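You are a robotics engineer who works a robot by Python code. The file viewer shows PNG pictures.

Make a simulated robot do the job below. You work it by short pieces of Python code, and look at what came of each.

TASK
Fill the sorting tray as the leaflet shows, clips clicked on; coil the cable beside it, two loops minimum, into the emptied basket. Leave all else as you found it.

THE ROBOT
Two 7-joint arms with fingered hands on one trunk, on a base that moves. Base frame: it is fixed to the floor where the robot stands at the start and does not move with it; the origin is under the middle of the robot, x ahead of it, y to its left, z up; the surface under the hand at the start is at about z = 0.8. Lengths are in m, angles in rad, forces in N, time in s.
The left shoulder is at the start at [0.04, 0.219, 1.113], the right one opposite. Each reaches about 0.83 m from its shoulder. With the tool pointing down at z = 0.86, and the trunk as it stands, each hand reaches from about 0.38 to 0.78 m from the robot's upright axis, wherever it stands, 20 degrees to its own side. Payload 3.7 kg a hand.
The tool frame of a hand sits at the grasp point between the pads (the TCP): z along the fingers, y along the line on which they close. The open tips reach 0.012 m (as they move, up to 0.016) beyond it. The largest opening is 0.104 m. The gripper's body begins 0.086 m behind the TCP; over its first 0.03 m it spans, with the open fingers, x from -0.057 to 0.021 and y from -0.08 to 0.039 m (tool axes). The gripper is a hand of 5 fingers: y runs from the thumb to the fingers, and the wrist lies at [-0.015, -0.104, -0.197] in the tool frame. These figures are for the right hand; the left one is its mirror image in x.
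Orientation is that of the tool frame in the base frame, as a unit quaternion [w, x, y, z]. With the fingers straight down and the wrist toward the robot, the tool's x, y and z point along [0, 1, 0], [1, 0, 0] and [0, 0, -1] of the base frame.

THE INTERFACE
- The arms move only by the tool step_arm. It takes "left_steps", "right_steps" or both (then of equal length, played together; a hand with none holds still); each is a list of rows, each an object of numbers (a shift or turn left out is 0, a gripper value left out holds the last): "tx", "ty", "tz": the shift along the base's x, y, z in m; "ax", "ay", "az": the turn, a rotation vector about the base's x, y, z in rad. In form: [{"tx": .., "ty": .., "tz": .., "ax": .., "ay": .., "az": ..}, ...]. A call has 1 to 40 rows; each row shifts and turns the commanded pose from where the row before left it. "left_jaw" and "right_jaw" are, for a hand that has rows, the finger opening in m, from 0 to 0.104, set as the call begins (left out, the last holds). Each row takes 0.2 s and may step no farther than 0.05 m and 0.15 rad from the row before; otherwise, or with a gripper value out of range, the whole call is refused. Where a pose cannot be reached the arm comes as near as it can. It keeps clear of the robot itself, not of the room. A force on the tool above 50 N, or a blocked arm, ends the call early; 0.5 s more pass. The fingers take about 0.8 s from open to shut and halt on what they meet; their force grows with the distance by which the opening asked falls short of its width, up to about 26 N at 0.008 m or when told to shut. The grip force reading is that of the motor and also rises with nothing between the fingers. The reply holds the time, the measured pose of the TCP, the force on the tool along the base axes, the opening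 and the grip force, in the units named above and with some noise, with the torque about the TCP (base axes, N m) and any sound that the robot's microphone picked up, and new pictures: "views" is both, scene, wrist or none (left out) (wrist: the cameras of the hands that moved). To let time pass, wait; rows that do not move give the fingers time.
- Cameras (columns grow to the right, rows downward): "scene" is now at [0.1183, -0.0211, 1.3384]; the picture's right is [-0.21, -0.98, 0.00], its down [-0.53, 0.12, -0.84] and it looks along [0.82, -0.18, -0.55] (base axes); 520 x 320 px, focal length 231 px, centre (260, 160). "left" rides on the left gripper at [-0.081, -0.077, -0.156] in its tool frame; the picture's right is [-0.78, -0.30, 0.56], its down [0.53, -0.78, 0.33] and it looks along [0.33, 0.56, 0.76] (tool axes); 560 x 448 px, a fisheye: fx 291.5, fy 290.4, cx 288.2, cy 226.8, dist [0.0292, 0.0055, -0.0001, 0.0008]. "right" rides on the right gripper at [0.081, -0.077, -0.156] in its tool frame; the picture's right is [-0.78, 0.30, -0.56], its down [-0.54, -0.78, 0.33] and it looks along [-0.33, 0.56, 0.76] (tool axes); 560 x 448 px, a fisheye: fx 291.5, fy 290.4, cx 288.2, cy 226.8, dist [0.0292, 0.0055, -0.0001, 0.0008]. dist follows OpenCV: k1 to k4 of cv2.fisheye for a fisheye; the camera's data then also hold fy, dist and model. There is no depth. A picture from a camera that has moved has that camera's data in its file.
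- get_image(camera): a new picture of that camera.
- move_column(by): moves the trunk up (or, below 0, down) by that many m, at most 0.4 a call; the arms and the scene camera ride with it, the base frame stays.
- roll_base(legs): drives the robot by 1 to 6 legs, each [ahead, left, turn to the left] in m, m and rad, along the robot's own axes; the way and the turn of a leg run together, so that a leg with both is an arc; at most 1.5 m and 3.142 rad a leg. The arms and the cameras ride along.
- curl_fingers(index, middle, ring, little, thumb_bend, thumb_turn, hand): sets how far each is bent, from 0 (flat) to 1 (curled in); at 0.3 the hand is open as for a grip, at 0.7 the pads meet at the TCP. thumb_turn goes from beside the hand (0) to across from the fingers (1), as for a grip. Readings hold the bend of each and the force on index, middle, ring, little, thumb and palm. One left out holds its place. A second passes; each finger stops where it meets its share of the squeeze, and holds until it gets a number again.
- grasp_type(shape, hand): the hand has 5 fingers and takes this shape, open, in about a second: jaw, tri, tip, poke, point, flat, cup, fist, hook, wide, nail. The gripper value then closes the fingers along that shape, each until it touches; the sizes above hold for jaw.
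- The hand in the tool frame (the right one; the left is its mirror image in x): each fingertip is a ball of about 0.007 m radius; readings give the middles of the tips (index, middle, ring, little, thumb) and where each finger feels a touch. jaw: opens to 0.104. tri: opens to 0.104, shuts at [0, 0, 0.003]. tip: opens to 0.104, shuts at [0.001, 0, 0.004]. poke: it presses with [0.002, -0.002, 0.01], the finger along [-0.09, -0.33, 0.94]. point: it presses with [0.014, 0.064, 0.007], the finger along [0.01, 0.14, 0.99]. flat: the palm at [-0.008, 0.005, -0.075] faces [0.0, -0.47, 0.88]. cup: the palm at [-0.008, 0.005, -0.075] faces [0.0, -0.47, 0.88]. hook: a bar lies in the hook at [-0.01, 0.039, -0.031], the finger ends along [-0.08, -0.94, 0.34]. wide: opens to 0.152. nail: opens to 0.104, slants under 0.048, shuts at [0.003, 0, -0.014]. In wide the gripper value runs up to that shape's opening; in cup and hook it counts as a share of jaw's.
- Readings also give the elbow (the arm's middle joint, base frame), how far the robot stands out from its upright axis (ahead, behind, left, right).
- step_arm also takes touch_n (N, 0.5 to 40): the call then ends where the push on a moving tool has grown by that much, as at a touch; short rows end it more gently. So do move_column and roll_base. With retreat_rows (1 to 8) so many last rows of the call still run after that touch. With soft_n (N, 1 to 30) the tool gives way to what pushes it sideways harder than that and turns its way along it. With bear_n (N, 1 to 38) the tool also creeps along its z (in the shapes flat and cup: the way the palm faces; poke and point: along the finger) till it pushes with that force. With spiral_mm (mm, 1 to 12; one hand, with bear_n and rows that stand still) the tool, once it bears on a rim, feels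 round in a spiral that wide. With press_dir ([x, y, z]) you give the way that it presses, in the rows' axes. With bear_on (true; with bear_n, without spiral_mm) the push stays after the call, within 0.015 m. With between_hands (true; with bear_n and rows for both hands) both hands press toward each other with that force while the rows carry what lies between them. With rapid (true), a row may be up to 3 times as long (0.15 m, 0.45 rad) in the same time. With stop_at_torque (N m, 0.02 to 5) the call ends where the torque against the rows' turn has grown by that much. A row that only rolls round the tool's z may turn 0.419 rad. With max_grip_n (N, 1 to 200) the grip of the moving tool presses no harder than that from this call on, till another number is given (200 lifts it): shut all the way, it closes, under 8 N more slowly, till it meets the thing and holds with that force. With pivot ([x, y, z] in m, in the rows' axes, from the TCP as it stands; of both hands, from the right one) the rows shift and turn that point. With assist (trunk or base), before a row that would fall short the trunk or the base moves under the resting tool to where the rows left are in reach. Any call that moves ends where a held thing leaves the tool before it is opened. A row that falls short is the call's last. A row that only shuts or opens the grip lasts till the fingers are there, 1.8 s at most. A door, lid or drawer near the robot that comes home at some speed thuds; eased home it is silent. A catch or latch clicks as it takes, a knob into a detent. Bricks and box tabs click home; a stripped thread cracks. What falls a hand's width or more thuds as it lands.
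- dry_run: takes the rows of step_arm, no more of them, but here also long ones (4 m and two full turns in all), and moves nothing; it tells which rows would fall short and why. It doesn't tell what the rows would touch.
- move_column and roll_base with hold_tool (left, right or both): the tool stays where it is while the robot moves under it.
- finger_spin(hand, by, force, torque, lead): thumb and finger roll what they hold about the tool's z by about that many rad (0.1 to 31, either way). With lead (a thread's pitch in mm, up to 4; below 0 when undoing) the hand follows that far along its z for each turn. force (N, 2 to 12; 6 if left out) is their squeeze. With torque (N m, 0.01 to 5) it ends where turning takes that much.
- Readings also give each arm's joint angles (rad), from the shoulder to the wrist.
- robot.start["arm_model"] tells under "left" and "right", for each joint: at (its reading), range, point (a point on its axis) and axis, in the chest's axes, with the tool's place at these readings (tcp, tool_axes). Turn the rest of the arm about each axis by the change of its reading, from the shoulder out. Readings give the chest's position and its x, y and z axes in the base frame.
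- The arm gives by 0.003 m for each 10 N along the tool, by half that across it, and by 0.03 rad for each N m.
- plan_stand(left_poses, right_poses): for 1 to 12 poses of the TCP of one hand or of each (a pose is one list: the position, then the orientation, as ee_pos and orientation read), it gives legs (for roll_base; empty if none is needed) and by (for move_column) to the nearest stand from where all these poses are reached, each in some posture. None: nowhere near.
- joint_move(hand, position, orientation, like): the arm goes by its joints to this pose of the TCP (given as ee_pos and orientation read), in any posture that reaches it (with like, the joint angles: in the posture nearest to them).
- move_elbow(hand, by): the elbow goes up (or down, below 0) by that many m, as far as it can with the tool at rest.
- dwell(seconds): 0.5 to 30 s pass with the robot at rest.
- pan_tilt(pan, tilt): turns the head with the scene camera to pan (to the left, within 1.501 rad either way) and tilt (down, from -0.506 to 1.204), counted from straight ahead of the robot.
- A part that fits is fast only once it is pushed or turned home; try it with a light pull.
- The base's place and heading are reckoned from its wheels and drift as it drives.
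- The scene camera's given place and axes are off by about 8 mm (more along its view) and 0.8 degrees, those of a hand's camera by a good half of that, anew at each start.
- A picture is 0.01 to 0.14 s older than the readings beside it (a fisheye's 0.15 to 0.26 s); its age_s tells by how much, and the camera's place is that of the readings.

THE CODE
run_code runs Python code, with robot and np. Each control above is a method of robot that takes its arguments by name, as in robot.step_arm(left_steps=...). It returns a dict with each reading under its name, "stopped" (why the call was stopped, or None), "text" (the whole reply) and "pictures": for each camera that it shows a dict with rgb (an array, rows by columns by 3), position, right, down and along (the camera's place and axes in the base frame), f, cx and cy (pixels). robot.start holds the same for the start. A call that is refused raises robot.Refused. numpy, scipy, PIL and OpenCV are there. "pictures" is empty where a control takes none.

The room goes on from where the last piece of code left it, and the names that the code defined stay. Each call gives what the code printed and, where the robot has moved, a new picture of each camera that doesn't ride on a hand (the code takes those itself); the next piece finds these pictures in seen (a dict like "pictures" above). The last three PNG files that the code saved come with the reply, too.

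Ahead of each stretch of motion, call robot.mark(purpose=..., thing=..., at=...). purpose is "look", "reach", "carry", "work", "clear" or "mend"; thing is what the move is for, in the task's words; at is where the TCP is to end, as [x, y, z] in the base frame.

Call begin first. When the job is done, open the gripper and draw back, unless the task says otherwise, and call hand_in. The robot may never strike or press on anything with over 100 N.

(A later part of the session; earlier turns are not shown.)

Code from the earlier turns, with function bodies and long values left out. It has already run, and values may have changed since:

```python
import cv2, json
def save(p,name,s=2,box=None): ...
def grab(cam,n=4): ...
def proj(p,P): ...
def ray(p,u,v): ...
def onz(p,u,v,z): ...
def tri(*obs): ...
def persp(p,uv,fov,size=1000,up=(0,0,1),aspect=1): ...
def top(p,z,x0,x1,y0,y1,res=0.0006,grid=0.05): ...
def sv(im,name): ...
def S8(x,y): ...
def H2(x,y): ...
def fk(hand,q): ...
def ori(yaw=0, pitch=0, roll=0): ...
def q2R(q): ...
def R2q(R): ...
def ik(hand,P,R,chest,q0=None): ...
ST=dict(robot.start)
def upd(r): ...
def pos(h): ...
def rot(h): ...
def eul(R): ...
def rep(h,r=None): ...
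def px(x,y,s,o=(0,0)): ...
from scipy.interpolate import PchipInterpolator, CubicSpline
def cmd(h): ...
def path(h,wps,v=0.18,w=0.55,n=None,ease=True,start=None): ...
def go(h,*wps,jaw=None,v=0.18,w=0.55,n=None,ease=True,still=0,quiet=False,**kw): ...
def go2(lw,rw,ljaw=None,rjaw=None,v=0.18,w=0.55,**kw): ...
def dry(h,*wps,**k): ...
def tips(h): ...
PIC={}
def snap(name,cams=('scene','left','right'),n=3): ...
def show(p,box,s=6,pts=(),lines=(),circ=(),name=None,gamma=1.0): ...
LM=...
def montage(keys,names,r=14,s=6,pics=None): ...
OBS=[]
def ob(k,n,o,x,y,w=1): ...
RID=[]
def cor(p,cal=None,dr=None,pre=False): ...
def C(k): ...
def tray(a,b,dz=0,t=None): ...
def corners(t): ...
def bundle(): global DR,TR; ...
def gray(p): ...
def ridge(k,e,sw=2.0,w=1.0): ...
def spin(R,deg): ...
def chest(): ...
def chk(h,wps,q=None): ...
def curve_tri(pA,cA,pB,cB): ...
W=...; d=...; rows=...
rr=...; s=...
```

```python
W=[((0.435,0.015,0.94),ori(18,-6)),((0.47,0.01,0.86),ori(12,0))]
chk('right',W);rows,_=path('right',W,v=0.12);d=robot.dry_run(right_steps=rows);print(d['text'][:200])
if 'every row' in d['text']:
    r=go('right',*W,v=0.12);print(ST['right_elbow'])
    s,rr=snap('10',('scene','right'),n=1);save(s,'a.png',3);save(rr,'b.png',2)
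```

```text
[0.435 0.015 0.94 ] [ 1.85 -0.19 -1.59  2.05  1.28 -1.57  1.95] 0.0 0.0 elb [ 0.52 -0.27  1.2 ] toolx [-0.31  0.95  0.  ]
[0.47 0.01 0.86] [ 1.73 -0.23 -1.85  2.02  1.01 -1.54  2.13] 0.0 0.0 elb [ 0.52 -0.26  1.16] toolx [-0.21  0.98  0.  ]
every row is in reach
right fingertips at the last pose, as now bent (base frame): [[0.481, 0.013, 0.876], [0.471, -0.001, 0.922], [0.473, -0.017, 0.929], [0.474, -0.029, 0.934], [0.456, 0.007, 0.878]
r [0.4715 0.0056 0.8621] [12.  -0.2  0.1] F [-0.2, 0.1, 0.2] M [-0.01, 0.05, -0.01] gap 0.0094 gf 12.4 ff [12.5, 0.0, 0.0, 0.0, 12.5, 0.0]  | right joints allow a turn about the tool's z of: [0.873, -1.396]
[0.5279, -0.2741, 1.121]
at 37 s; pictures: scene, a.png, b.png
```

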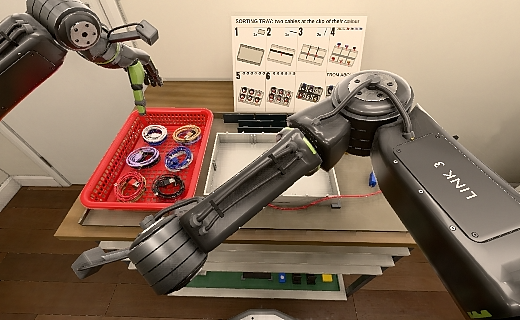

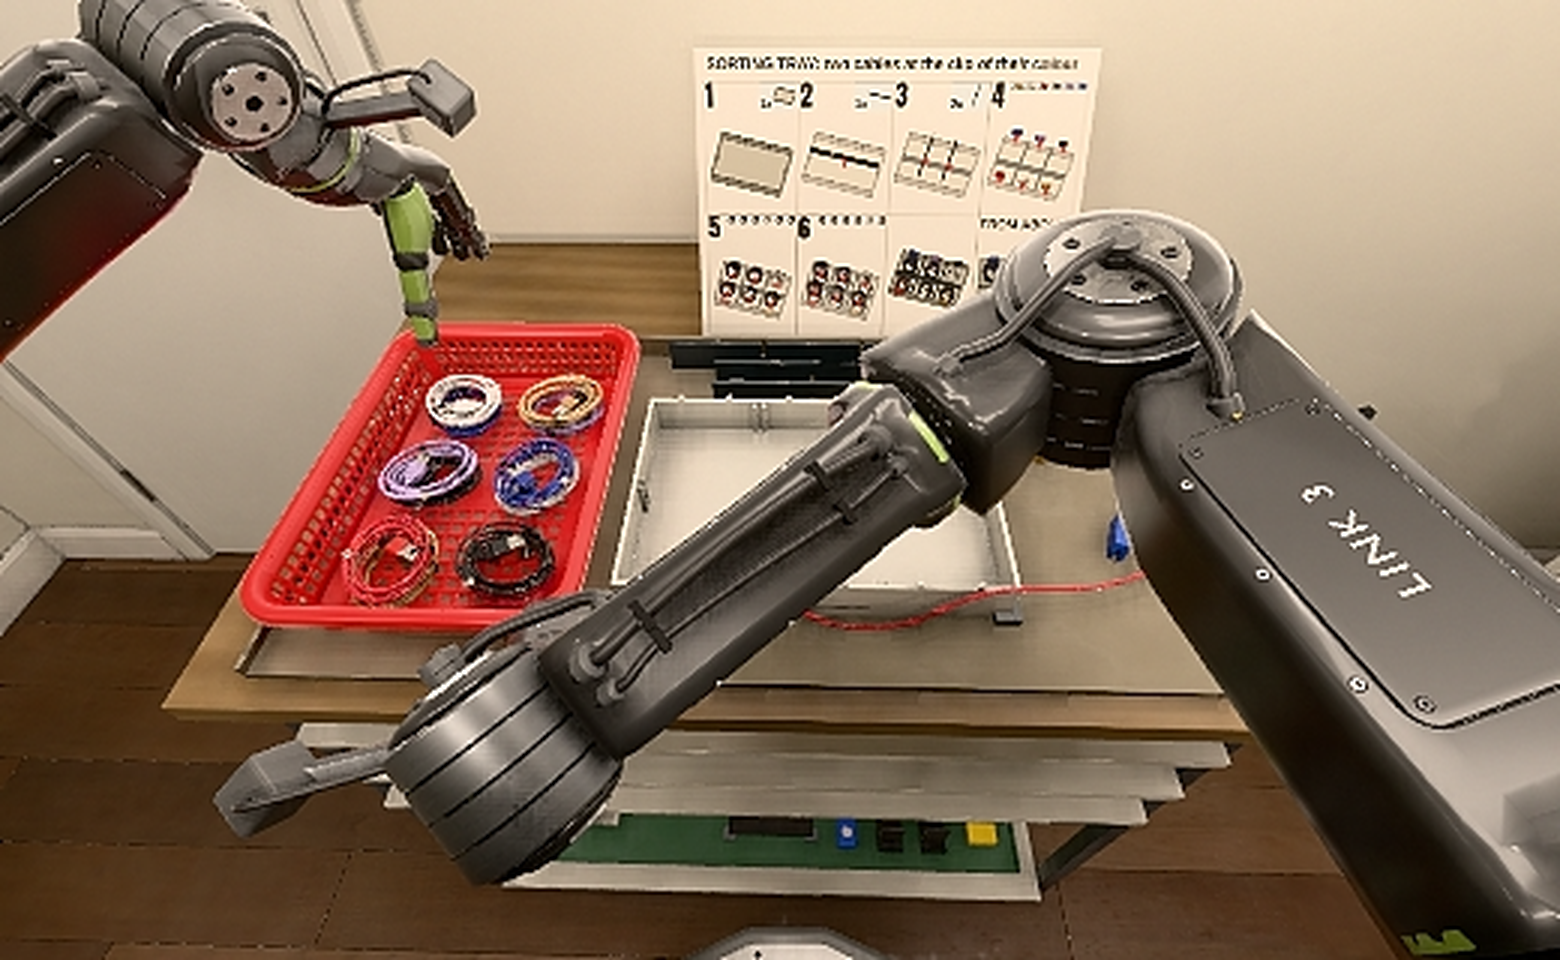

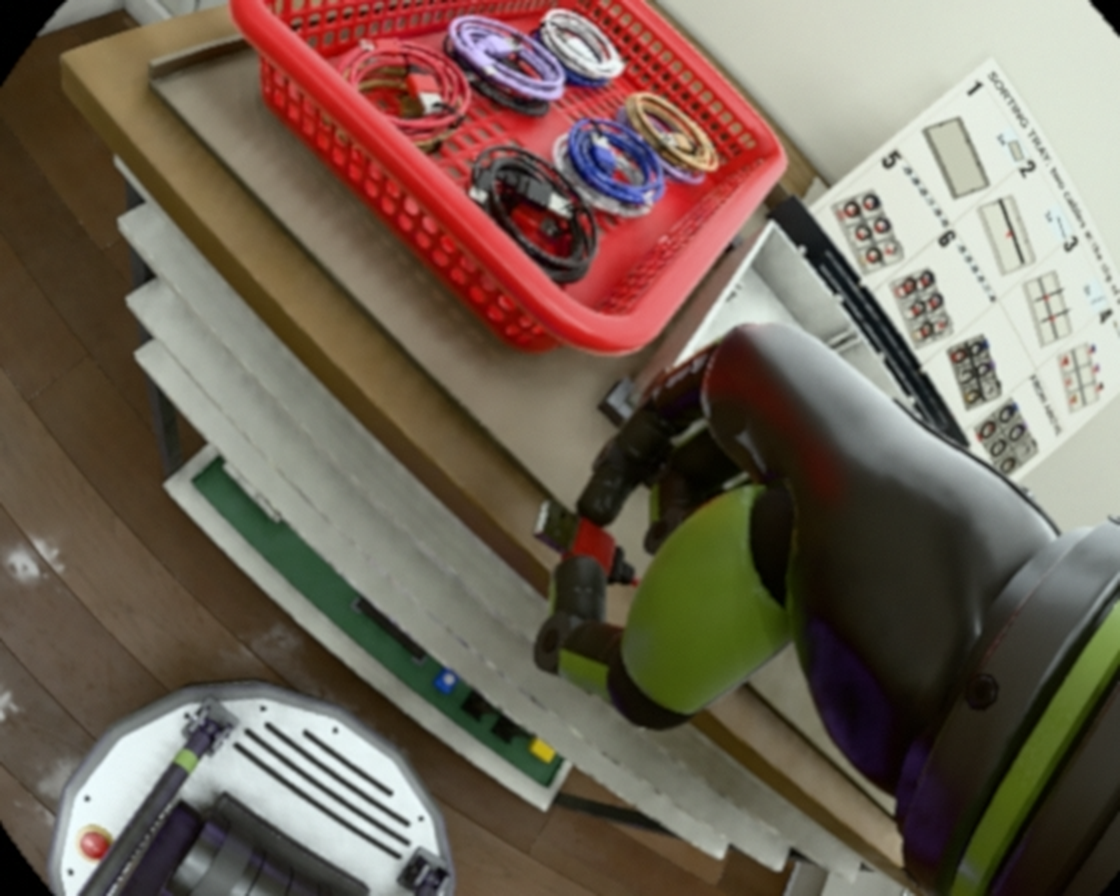

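```python
s,=snap('10',('scene',),n=4)
show(C('10s'),(260,170,390,220),11,name='a.png')
show(C('9r'),(350,320,450,420),10,name='b.png')
show(C('9s'),(330,110,440,200),11,name='c.png')
```

```text
at 37 s; pictures: a.png, b.png, c.png
```

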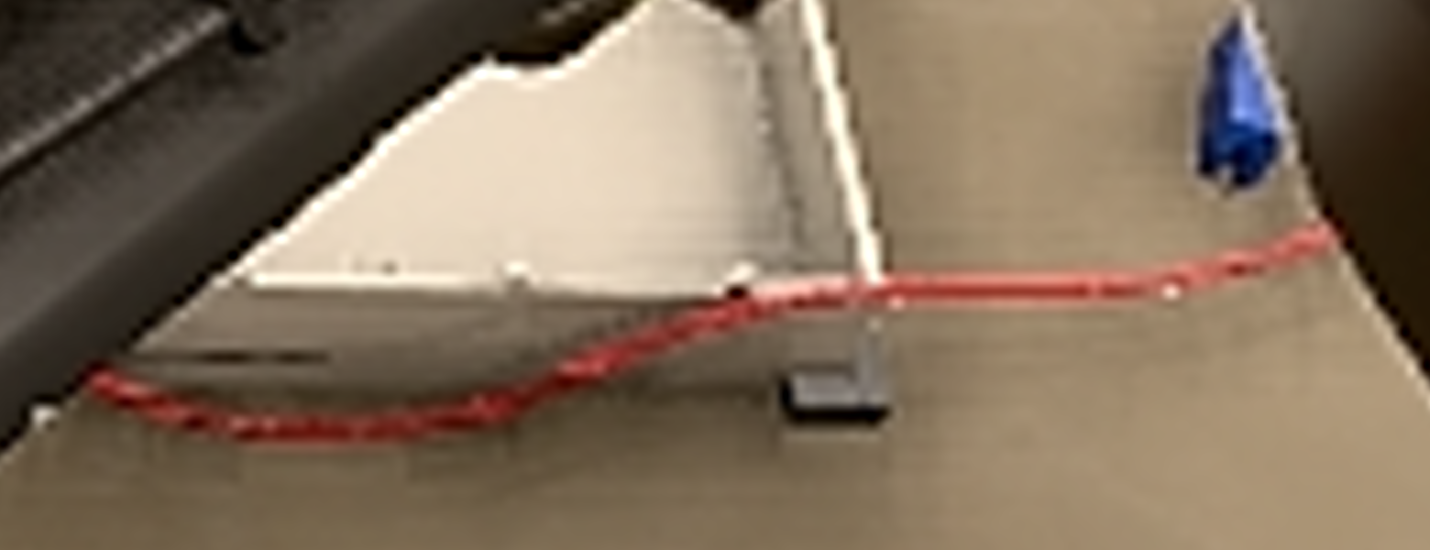

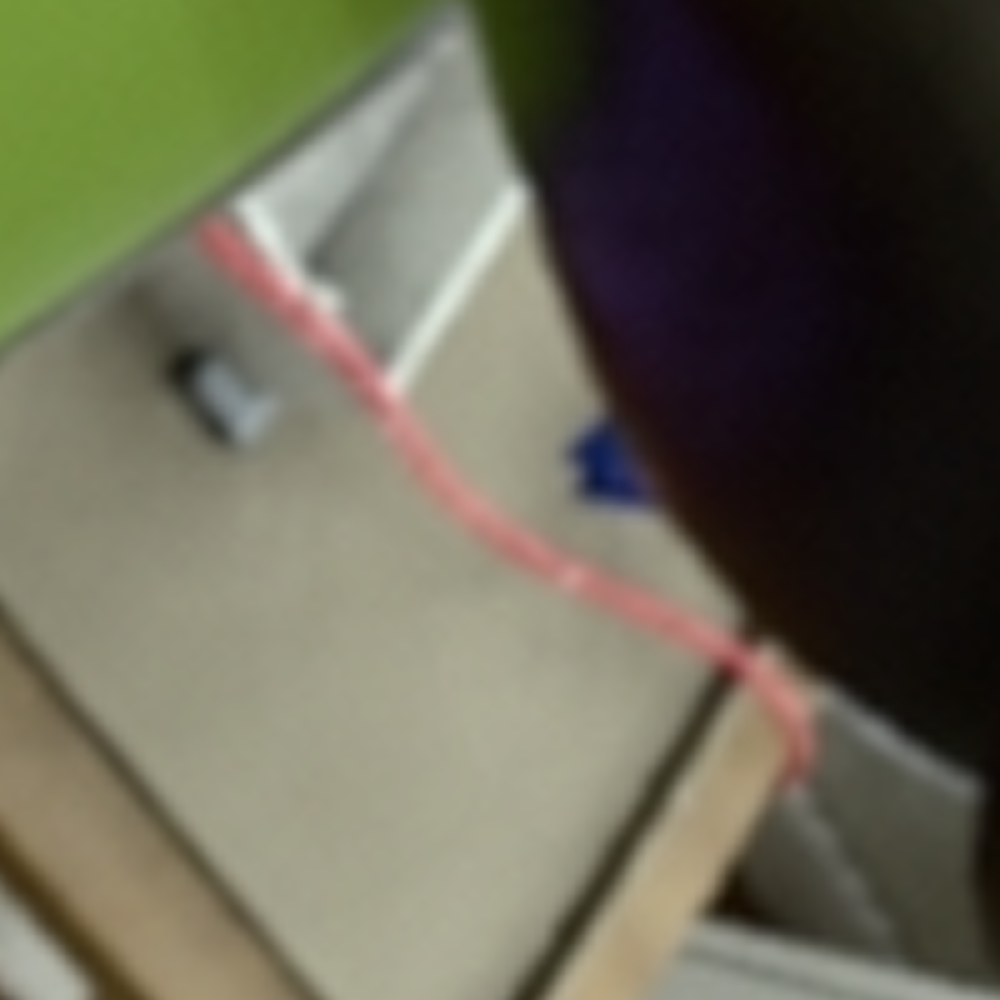

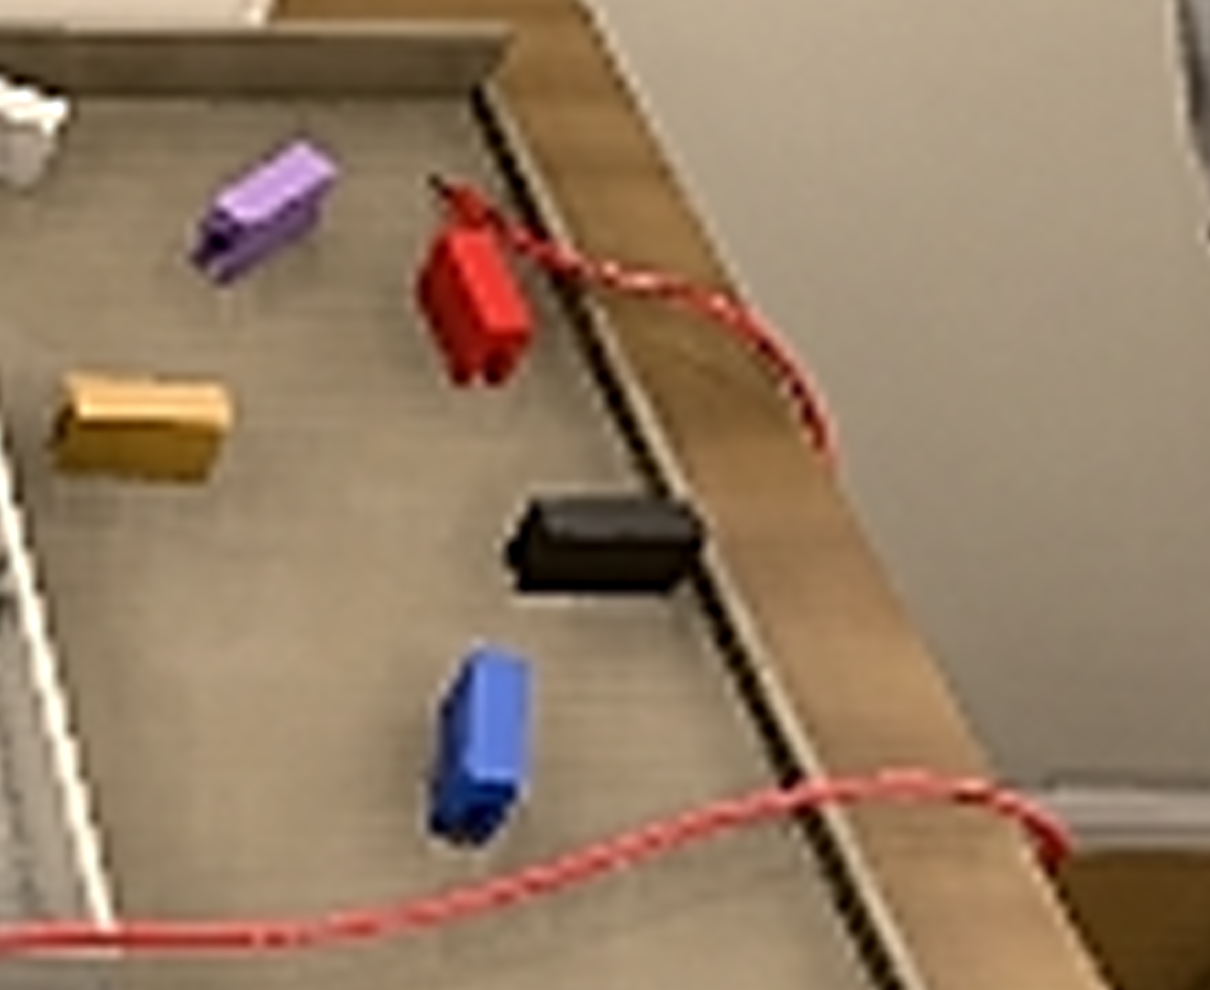

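```python
W=[((0.462,0.035,0.83),ori(12,0)),((0.48,0.03,0.811),ori(11,0))]
rows,_=path('right',W,v=0.08);d=robot.dry_run(right_steps=rows);print(d['text'][:200])
if 'every row' in d['text']:
    r=go('right',*W,v=0.08);print(ST['right_elbow'])
    s,rr=snap('11',('scene','right'),n=2);save(s,'a.png',3);show(s,(260,170,390,220),11,name='b.png')
```

```text
every row is in reach
right fingertips at the last pose, as now bent (base frame): [[0.49, 0.037, 0.825], [0.479, 0.023, 0.871], [0.48, 0.007, 0.878], [0.482, -0.005, 0.883], [0.465, 0.031, 0.827]]
r [0.4788 0.0334 0.8122] [11.1  0.   0.2] F [-0.6, 0.3, 0.0] M [0.0, 0.01, 0.02] gap 0.0094 gf 12.2 ff [12.4, 0.0, 0.0, 0.0, 12.4, 0.0]  | right joints allow a turn about the tool's z of: [0.524, -1.396]
[0.5187, -0.2627, 1.0325]
at 38 s; pictures: scene, a.png, b.png
```

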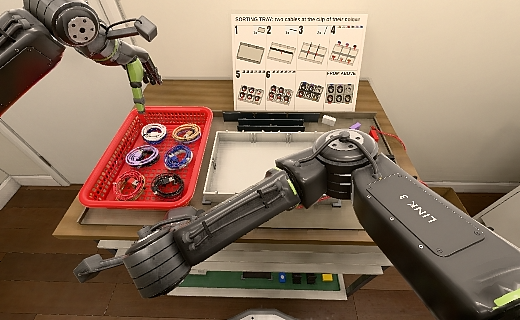

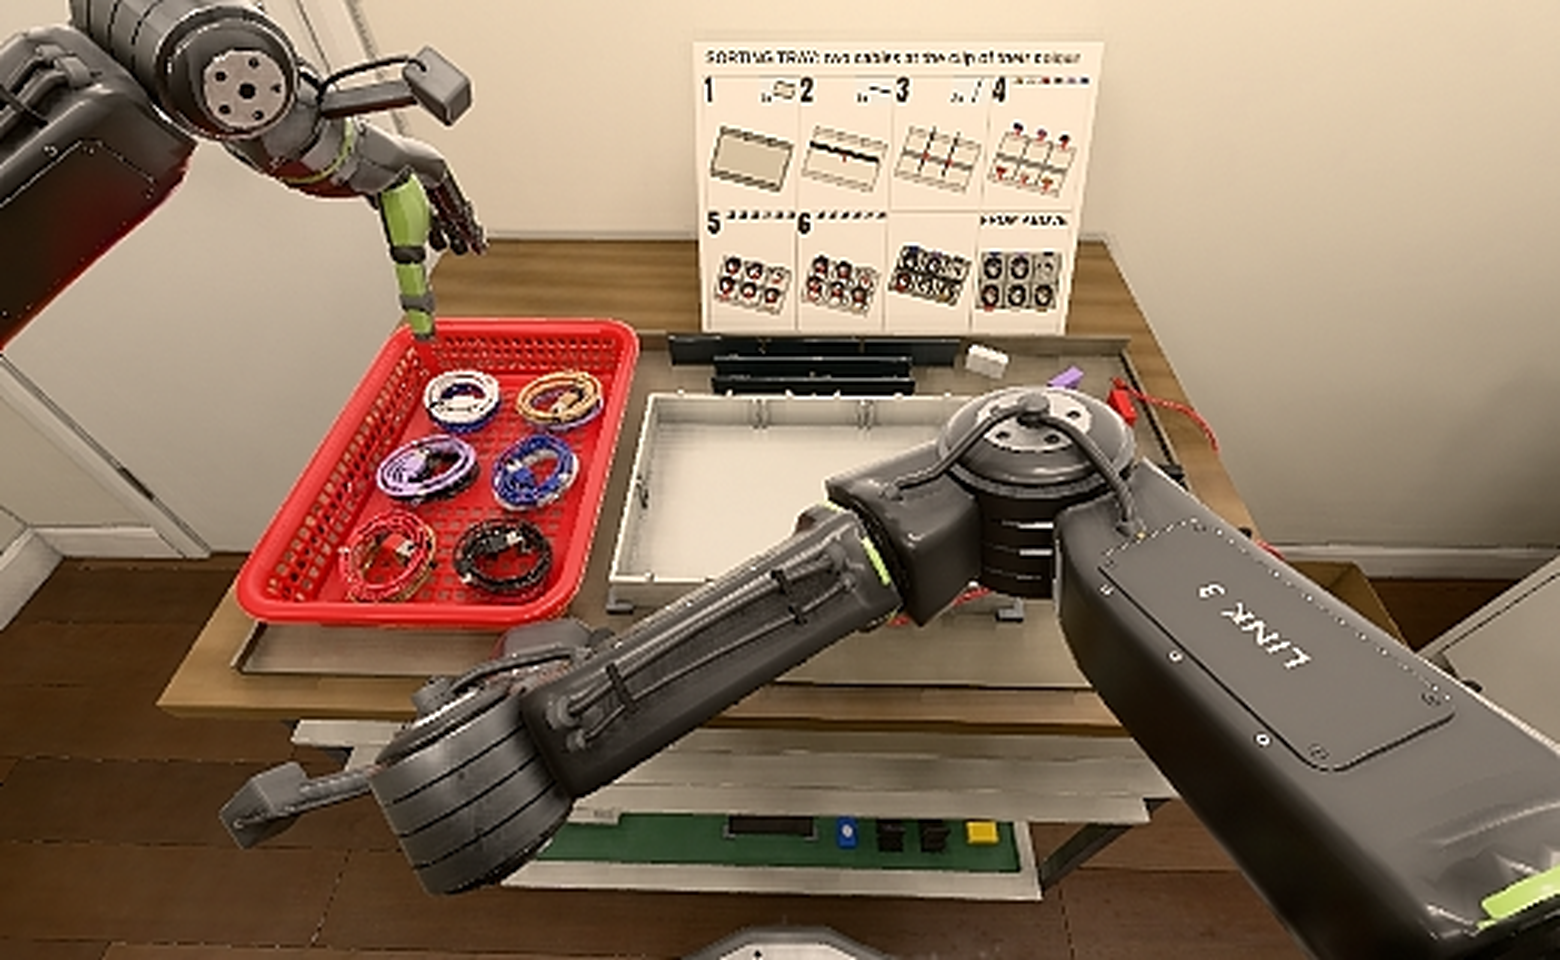

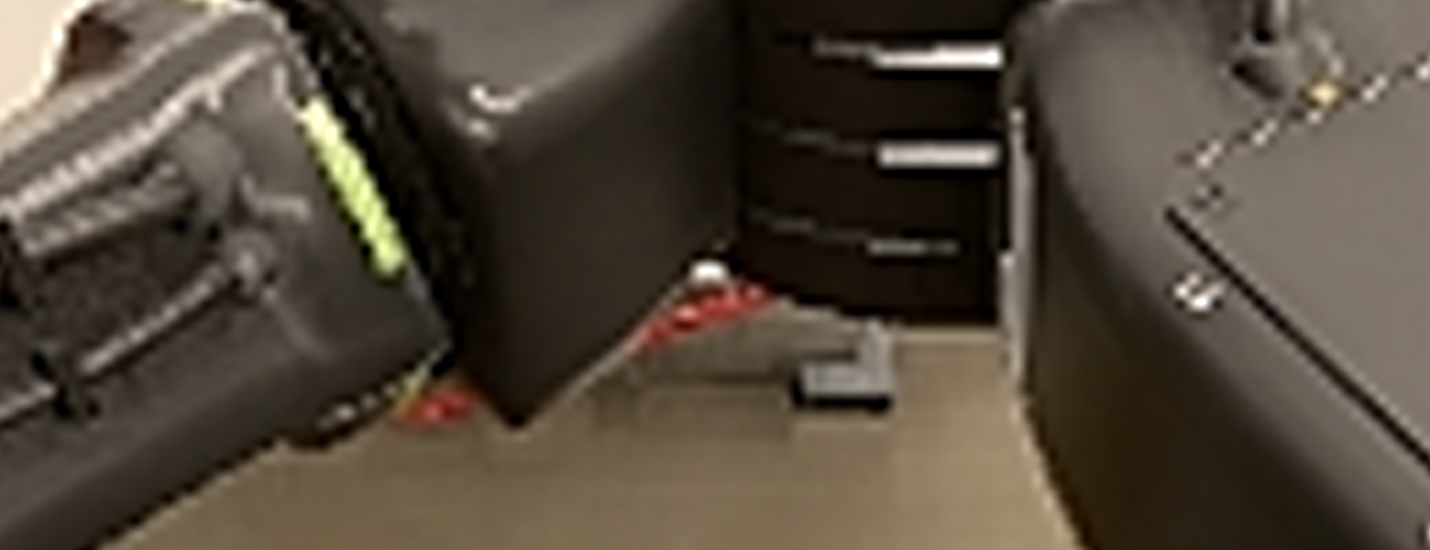

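```python
W=[((0.508,0.005,0.812),ori(12,0)),((0.5225,-0.015,0.804),ori(12,0))]
r=go('right',*W,v=0.07)
robot.mark(purpose='clear',thing='cable',at=[0.52,-0.1,0.92])
r=go('right',jaw=0.024,still=2)
rr,=snap('12',('right',),n=1);save(rr,'c.png',2)
r=go('right',((0.518,-0.016,0.85),ori(12,0)),((0.545,-0.13,0.93),ori(25,0)),((0.60,-0.27,0.95),ori(25,0)),v=0.18);print(ST['right_elbow'])
s,rr=snap('13',('scene','right'),n=2);save(s,'a.png',3);save(rr,'b.png',2.5)
```

```text
r [ 0.522  -0.0109  0.8049] [12.3  0.3 -0. ] F [-0.2, 0.4, 1.4] M [0.0, 0.02, -0.01] gap 0.0095 gf 12.2 ff [12.7, 0.1, 0.0, 0.0, 12.6, 0.1]  | right joints allow a turn about the tool's z of: [1.396, -3.665]
r [ 0.5225 -0.0116  0.8036] [12.2  0.3 -0. ] F [0.1, -0.5, -0.7] M [-0.02, 0.0, -0.01] gap 0.026 gf 0.0 ff [0.1, 0.0, 0.0, 0.0, 0.2, 0.0]  | right joints allow a turn about the tool's z of: [1.396, -3.665]
r [ 0.6015 -0.2734  0.953 ] [24.6 -0.1 -0.1] F [0.3, 0.7, 1.5] M [0.05, 0.01, 0.0] gap 0.0252 gf 0.1 ff [0.0, 0.1, 0.0, 0.0, 0.0, 0.0]  | right joints allow a turn about the tool's z of: [2.618, -3.665]
[0.4155, -0.5983, 1.0885]
at 46 s; pictures: scene, c.png, a.png, b.png
```

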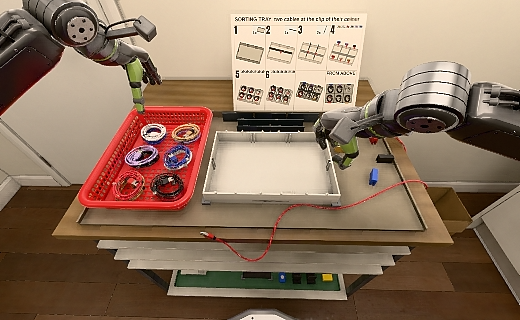

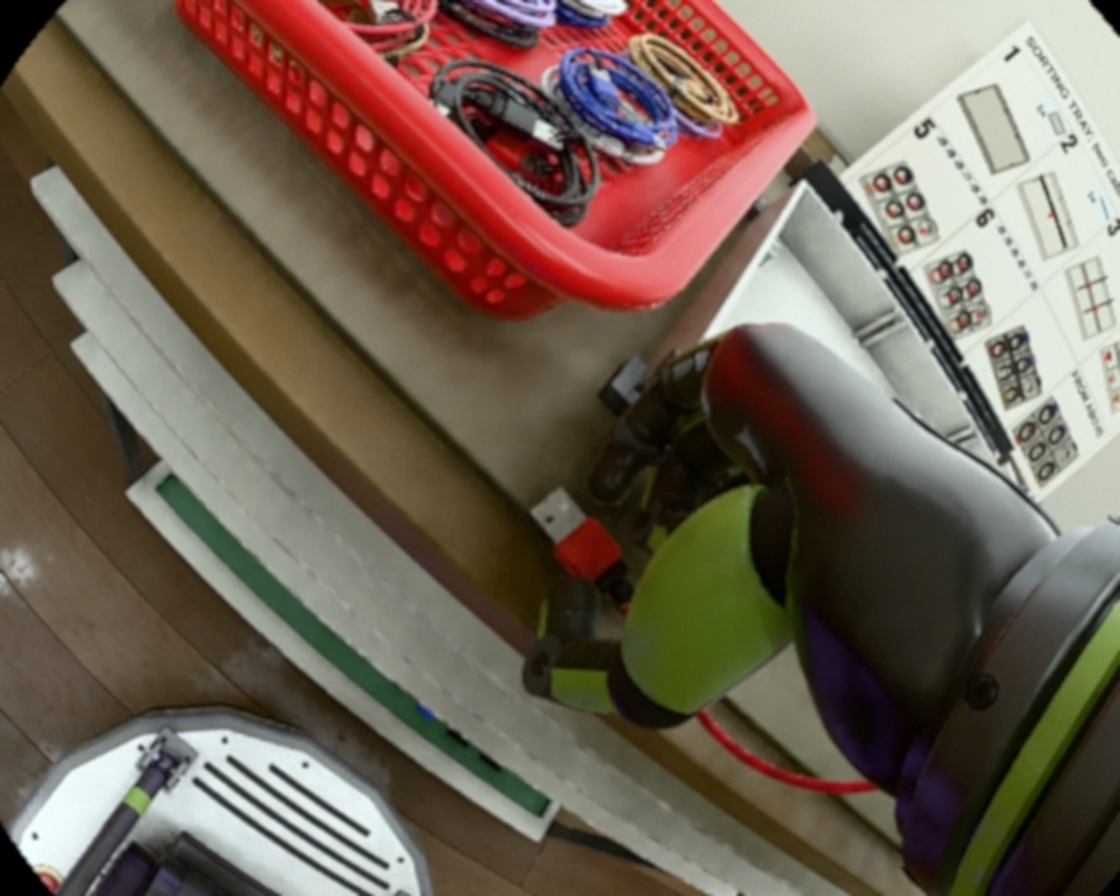

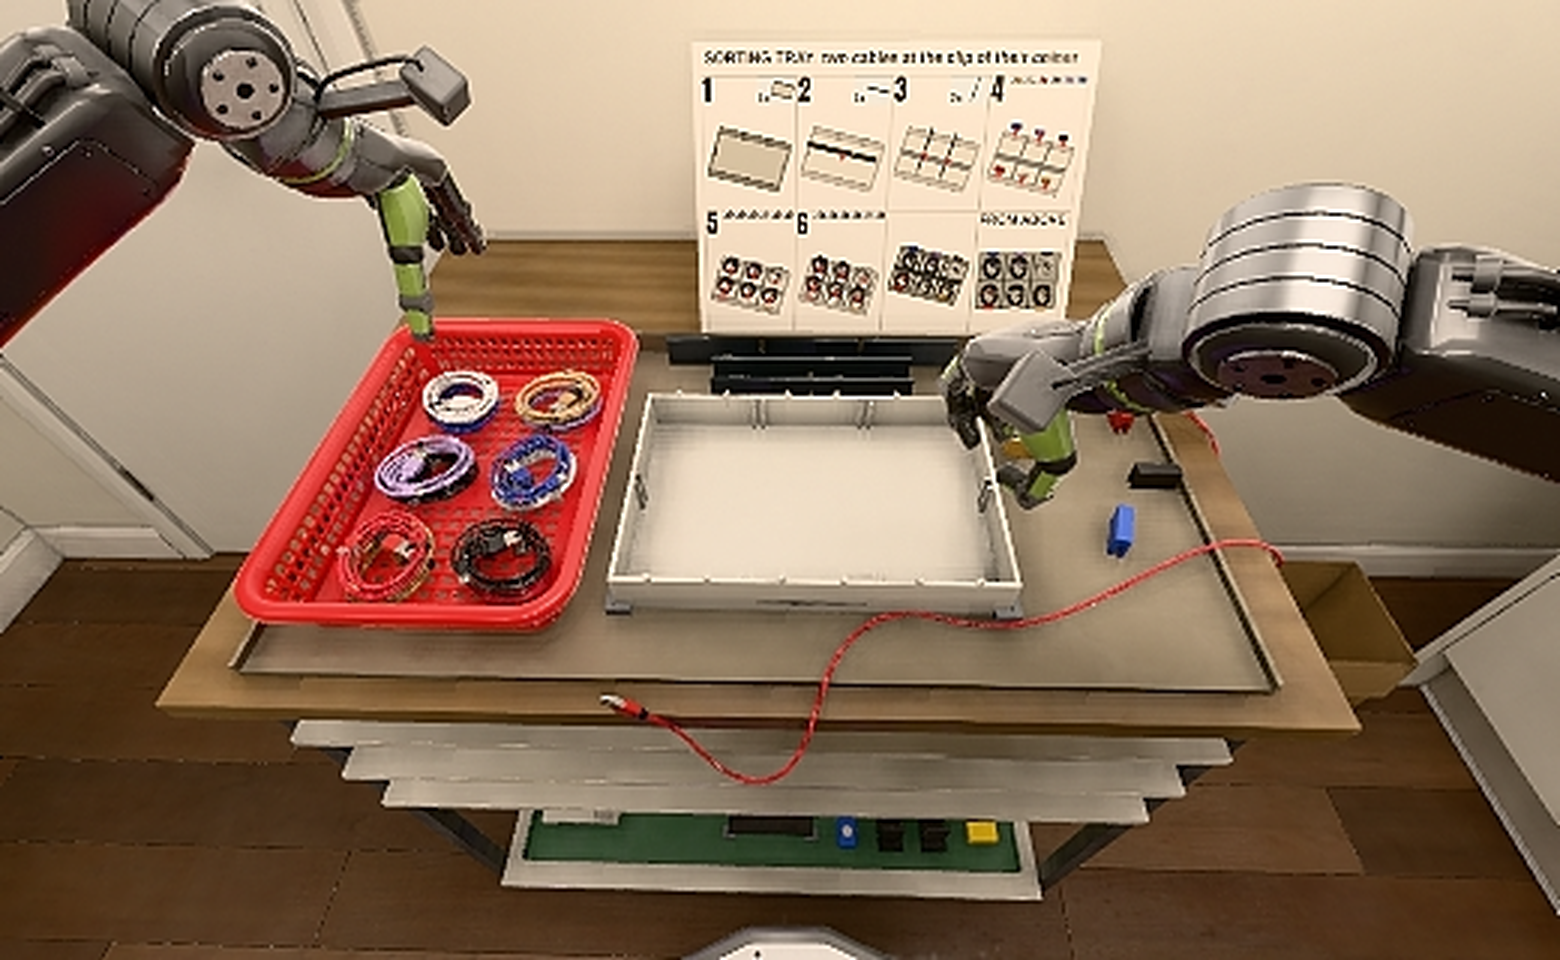

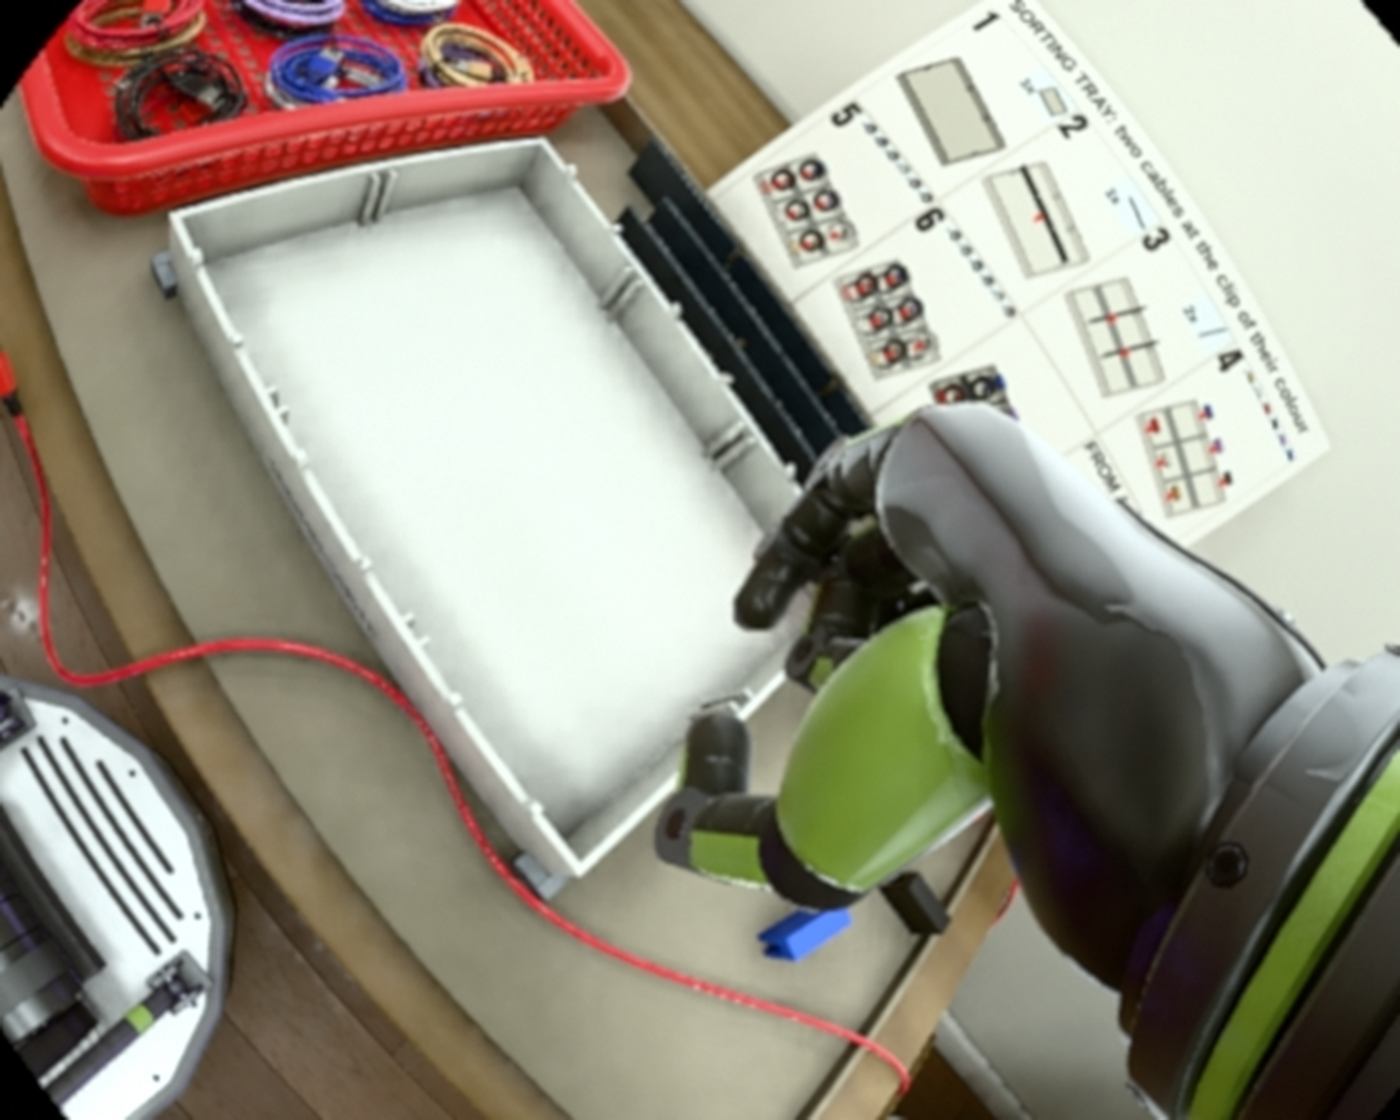

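```python
RID.clear();bundle()
def px2(x,y): return px(x,y,2)
TL=tri((C('7s'),*px(692,44,3)),(C('9r'),*px2(985,177)),(C('10r'),*px2(990,58)),(C('6r'),*px2(306,652)))
TRr=tri((C('7s'),*px(1101,42,3)),(C('9r'),*px2(1108,475)),(C('13r'),*px(1331,447,2.5)))
BLl=tri((C('7l'),*px2(836,267)),(C('6l'),*px2(673,248)),(C('0r'),*px2(412,110)))
print(TL,TRr,BLl,sep='\n')
eu=(TRr[0]-TL[0]);eu[2]=0;Wl=np.linalg.norm(eu);eu/=Wl;ev=BLl[0]-TL[0];ev-=eu*(ev@eu);Hl=np.linalg.norm(ev);ev/=Hl;O=TL[0];print(Wl,Hl,ev)
def leaf(p,res=0.0005):
    U,V=np.meshgrid(np.arange(-0.01,Wl+0.01,res),np.arange(-0.01,Hl+0.01,res))
    m=proj(p,O+U[...,None]*eu+V[...,None]*ev).astype(np.float32)
    return cv2.remap(p['rgb'],m[...,0],m[...,1],cv2.INTER_CUBIC)
ks=['13r','7l','6l','0r','6r','7s']
ims=[leaf(C(k)) for k in ks]
sv(np.vstack([np.hstack(ims[0:2]),np.hstack(ims[2:4]),np.hstack(ims[4:6])]),'a.png')
```

```text
{'scene': array([-2.1, -6.9,  5. ,  2.8, -1. , -2.2]), 'left': array([-1. ,  0.8,  0.3, -3. ,  2.9,  1.2]), 'right': array([ 0.5, -3.7,  6.1,  2.9,  5.2,  3.9])} drift [ 2.  -0.9 -2.5]
tray [ 0.6846 -0.1588 -0.0296  0.3186  0.2116  0.8482] sd [1.1 1.2 3.3 1.4 1.1 1.2]
{'tabFL': array([0.5052, 0.3514, 0.7969]), 'tabFR': array([ 0.4785, -0.5577,  0.7991])}
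pt rms 0.40583994701899523 fix [[-0.5, 0.6], [-0.0, 0.0], [0.2, -0.2], [0.1, -0.4]]
(array([ 1.09463171, -0.04331713,  1.06462566]), [array([-0.2, -0.2]), array([ 0.4, -0.7]), array([-0. ,  0.7]), array([0.2, 0.6])])
(array([ 1.07705011, -0.45874305,  1.06597053]), [array([-0.1,  0.3]), array([ 0.3, -0.2]), array([0. , 0.2])])
(array([ 0.94289448, -0.03916235,  0.80975334]), [array([ 0.9, -1. ]), array([-1.6, -0.9]), array([-1.3,  1.3])])
0.4157978026465667 0.29664156873523156 [-0.51119424  0.0216347  -0.85919287]
at 46 s; pictures: a.png
```

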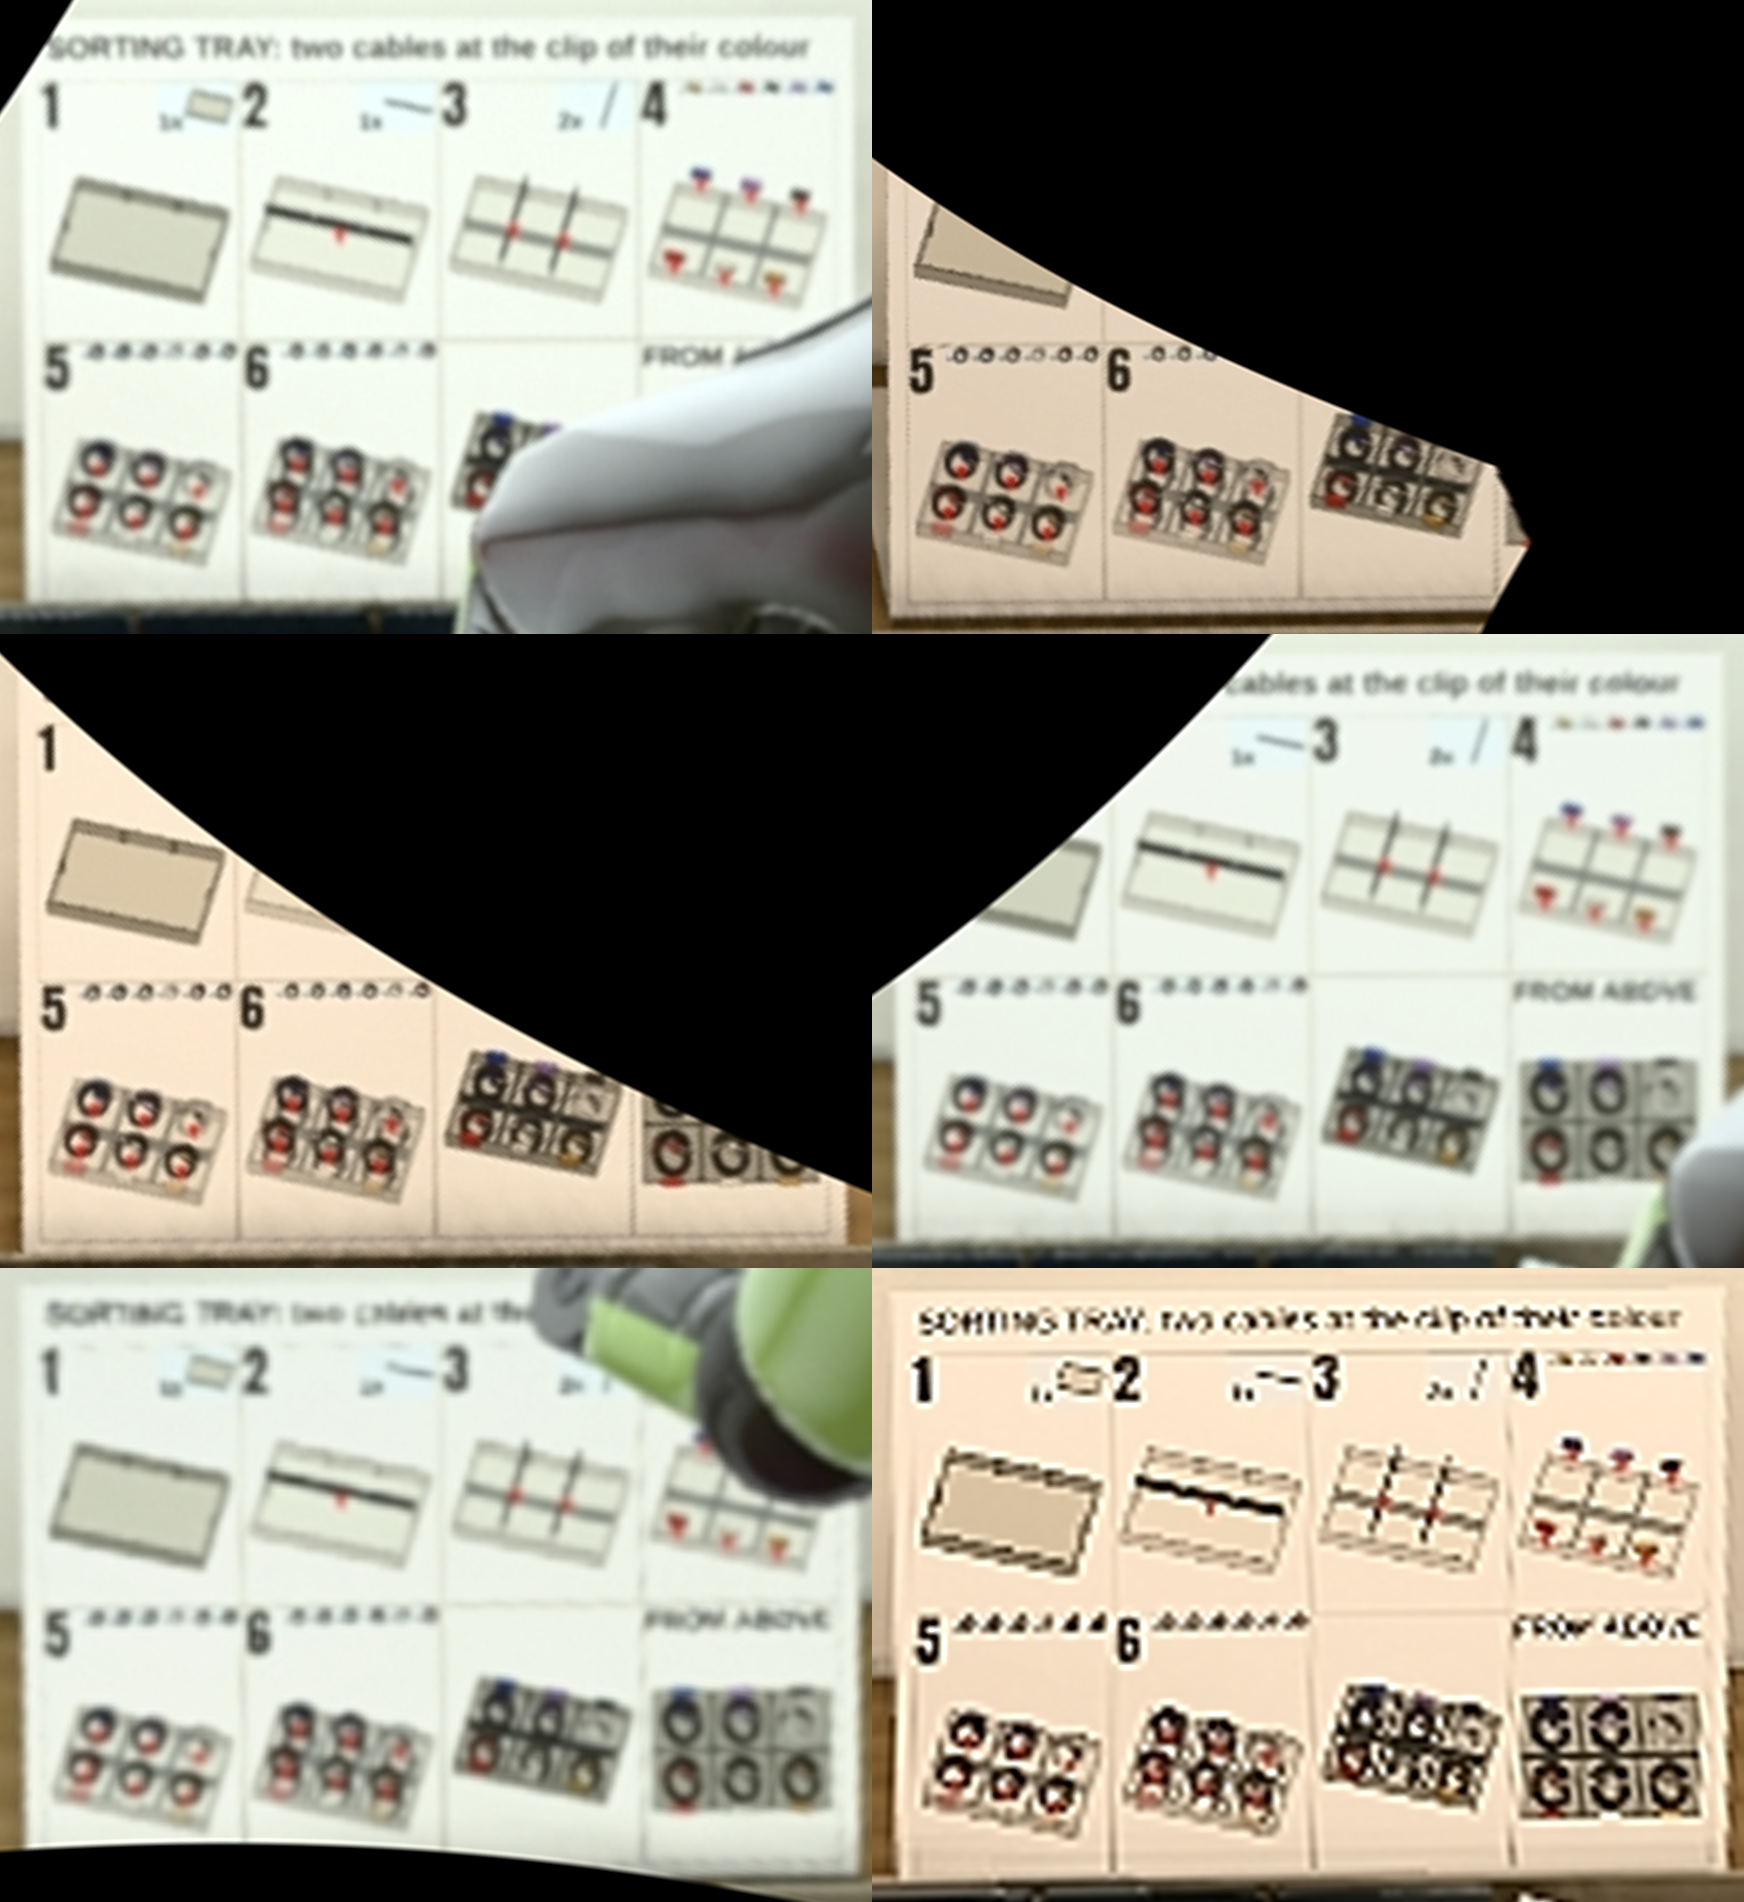

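```python
from scipy.ndimage import gaussian_filter
ref13=leaf(C('13r'));ref0=leaf(C('0r'))
def lg(im): 
    g=np.log(im.astype(np.float32).mean(2)+20);return (gaussian_filter(g,2)-gaussian_filter(g,12)).astype(np.float32)
PAT={'p1':(140,240,ref13,85),'p2':(340,238,ref13,85),'p3':(540,238,ref13,85),'p4':(738,240,ref13,85),'p5':(140,500,ref13,85),'p6':(340,500,ref13,85),'p7':(538,478,ref0,85),'d2':(255,105,ref13,36),'d3':(455,105,ref13,36),'d4':(655,105,ref13,36),'d5':(60,372,ref13,30),'d6':(258,368,ref13,36)}
def addleaf(keys):
  for k in keys:
    p=C(k);im=leaf(p);g=lg(im);valid=(im.sum(2)>60);got=[]
    for n,(x,y,ref,h) in PAT.items():
        hy=min(h,70);m=14
        if y-hy-m<0 or x-h-m<0 or y+hy+m>g.shape[0] or x+h+m>g.shape[1]: continue
        if valid[y-hy:y+hy,x-h:x+h].mean()<0.97: continue
        t=lg(ref)[y-hy:y+hy,x-h:x+h];R=cv2.matchTemplate(g[y-hy-m:y+hy+m,x-h-m:x+h+m],t,cv2.TM_CCOEFF_NORMED)
        j,i=np.unravel_index(R.argmax(),R.shape)
        if R.max()<0.85 or not(0<i<2*m and 0<j<2*m): continue
        di=0.5*(R[j,i-1]-R[j,i+1])/(R[j,i-1]-2*R[j,i]+R[j,i+1]);dj=0.5*(R[j-1,i]-R[j+1,i])/(R[j-1,i]-2*R[j,i]+R[j+1,i])
        P=O+(-0.01+(x+i+di-m)*0.0005)*eu+(-0.01+(y+j+dj-m)*0.0005)*ev
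        uv=proj(p,P);OBS.append((k,n,uv[0],uv[1],1.0));LM.setdefault(n,P);got.append(n)
    print(k,got)
addleaf(['0s','0r','1s','2s','2l','6l','6r','7s','7l','7r','8r','9r','10r','12r','13r','13s'])
bundle()
sv(montage(['7l','7r','8r','9r','10r','12r','13r','13s'],['FL','FR','BL','BR','tabFR','tabFL'],pics={k:C(k) for k in PIC}),'a.png')
```

```text
0s ['p1', 'p2', 'p3', 'p5', 'p6', 'd2', 'd3']
0r ['p2', 'p3', 'p4', 'p5', 'p6', 'p7', 'd3', 'd4', 'd5', 'd6']
1s ['p1', 'p2', 'p3', 'p4', 'p5', 'p6', 'd2', 'd3', 'd6']
2s ['p1', 'p2', 'p3', 'p4']
2l ['p5', 'p6', 'd5', 'd6']
6l ['p5', 'p6', 'd5', 'd6']
6r ['p1', 'p2', 'p3', 'p5', 'p6', 'p7', 'd2', 'd3', 'd5', 'd6']
7s ['p1', 'p2', 'p3', 'p4']
7l ['p5', 'p6', 'd5', 'd6']
7r ['p1', 'p2', 'p5', 'p6', 'd2', 'd3', 'd5', 'd6']
8r ['d2']
9r ['p1', 'p2', 'p3', 'p5', 'd2', 'd3', 'd4', 'd5', 'd6']
10r ['p1', 'p2', 'p3', 'p4', 'p5', 'p6', 'p7', 'd2', 'd3', 'd5', 'd6']
12r ['p1', 'p2', 'p7', 'd2', 'd5', 'd6']
13r ['p1', 'p2', 'p3', 'p4', 'p5', 'p6', 'd2', 'd3', 'd4', 'd5', 'd6']
13s ['p1', 'p2', 'p3', 'p4']
{'scene': array([ 3.2, -5.1,  4.9,  2.5,  1.3, -1.6]), 'left': array([-1.2, -4.5, -0.1, -1.4,  1.4, -2.6]), 'right': array([-0.4, -6. ,  6.9,  4.5,  5. ,  4.1])} drift [ 2.4 -2.1 -1.3]
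tray [ 0.6847 -0.1599 -0.0294  0.3175  0.2115  0.85  ] sd [0.6 0.6 1.9 0.8 0.8 0.8]
{'d2': array([ 1.0687, -0.1603,  1.028 ]), 'd3': array([ 1.0662, -0.2602,  1.0275]), 'd4': array([ 1.0632, -0.361 ,  1.0267]), 'd5': array([ 1.0057, -0.0593,  0.9126]), 'd6': array([ 1.0036, -0.1586,  0.9137]), 'p1': array([ 1.0368, -0.1011,  0.9699]), 'p2': array([ 1.034 , -0.2011,  0.9705]), 'p3': array([ 1.0316, -0.3018,  0.9699]), 'p4': array([ 1.0283, -0.4018,  0.9687]), 'p5': array([ 0.9722, -0.0977,  0.8569]), 'p6': array([ 0.969 , -0.1982,  0.8563]), 'p7': array([ 0.9707, -0.2989,  0.8662]), 'tabFL': array([0.5058, 0.3481, 0.7978]), 'tabFR': array([ 0.4791, -0.5574,  0.8005])}
pt rms 0.3594774520919406 fix [[-1.0, 0.6], [-0.6, 0.0], [0.1, -0.1], [-0.1, -0.2]]
at 46 s; pictures: a.png
```

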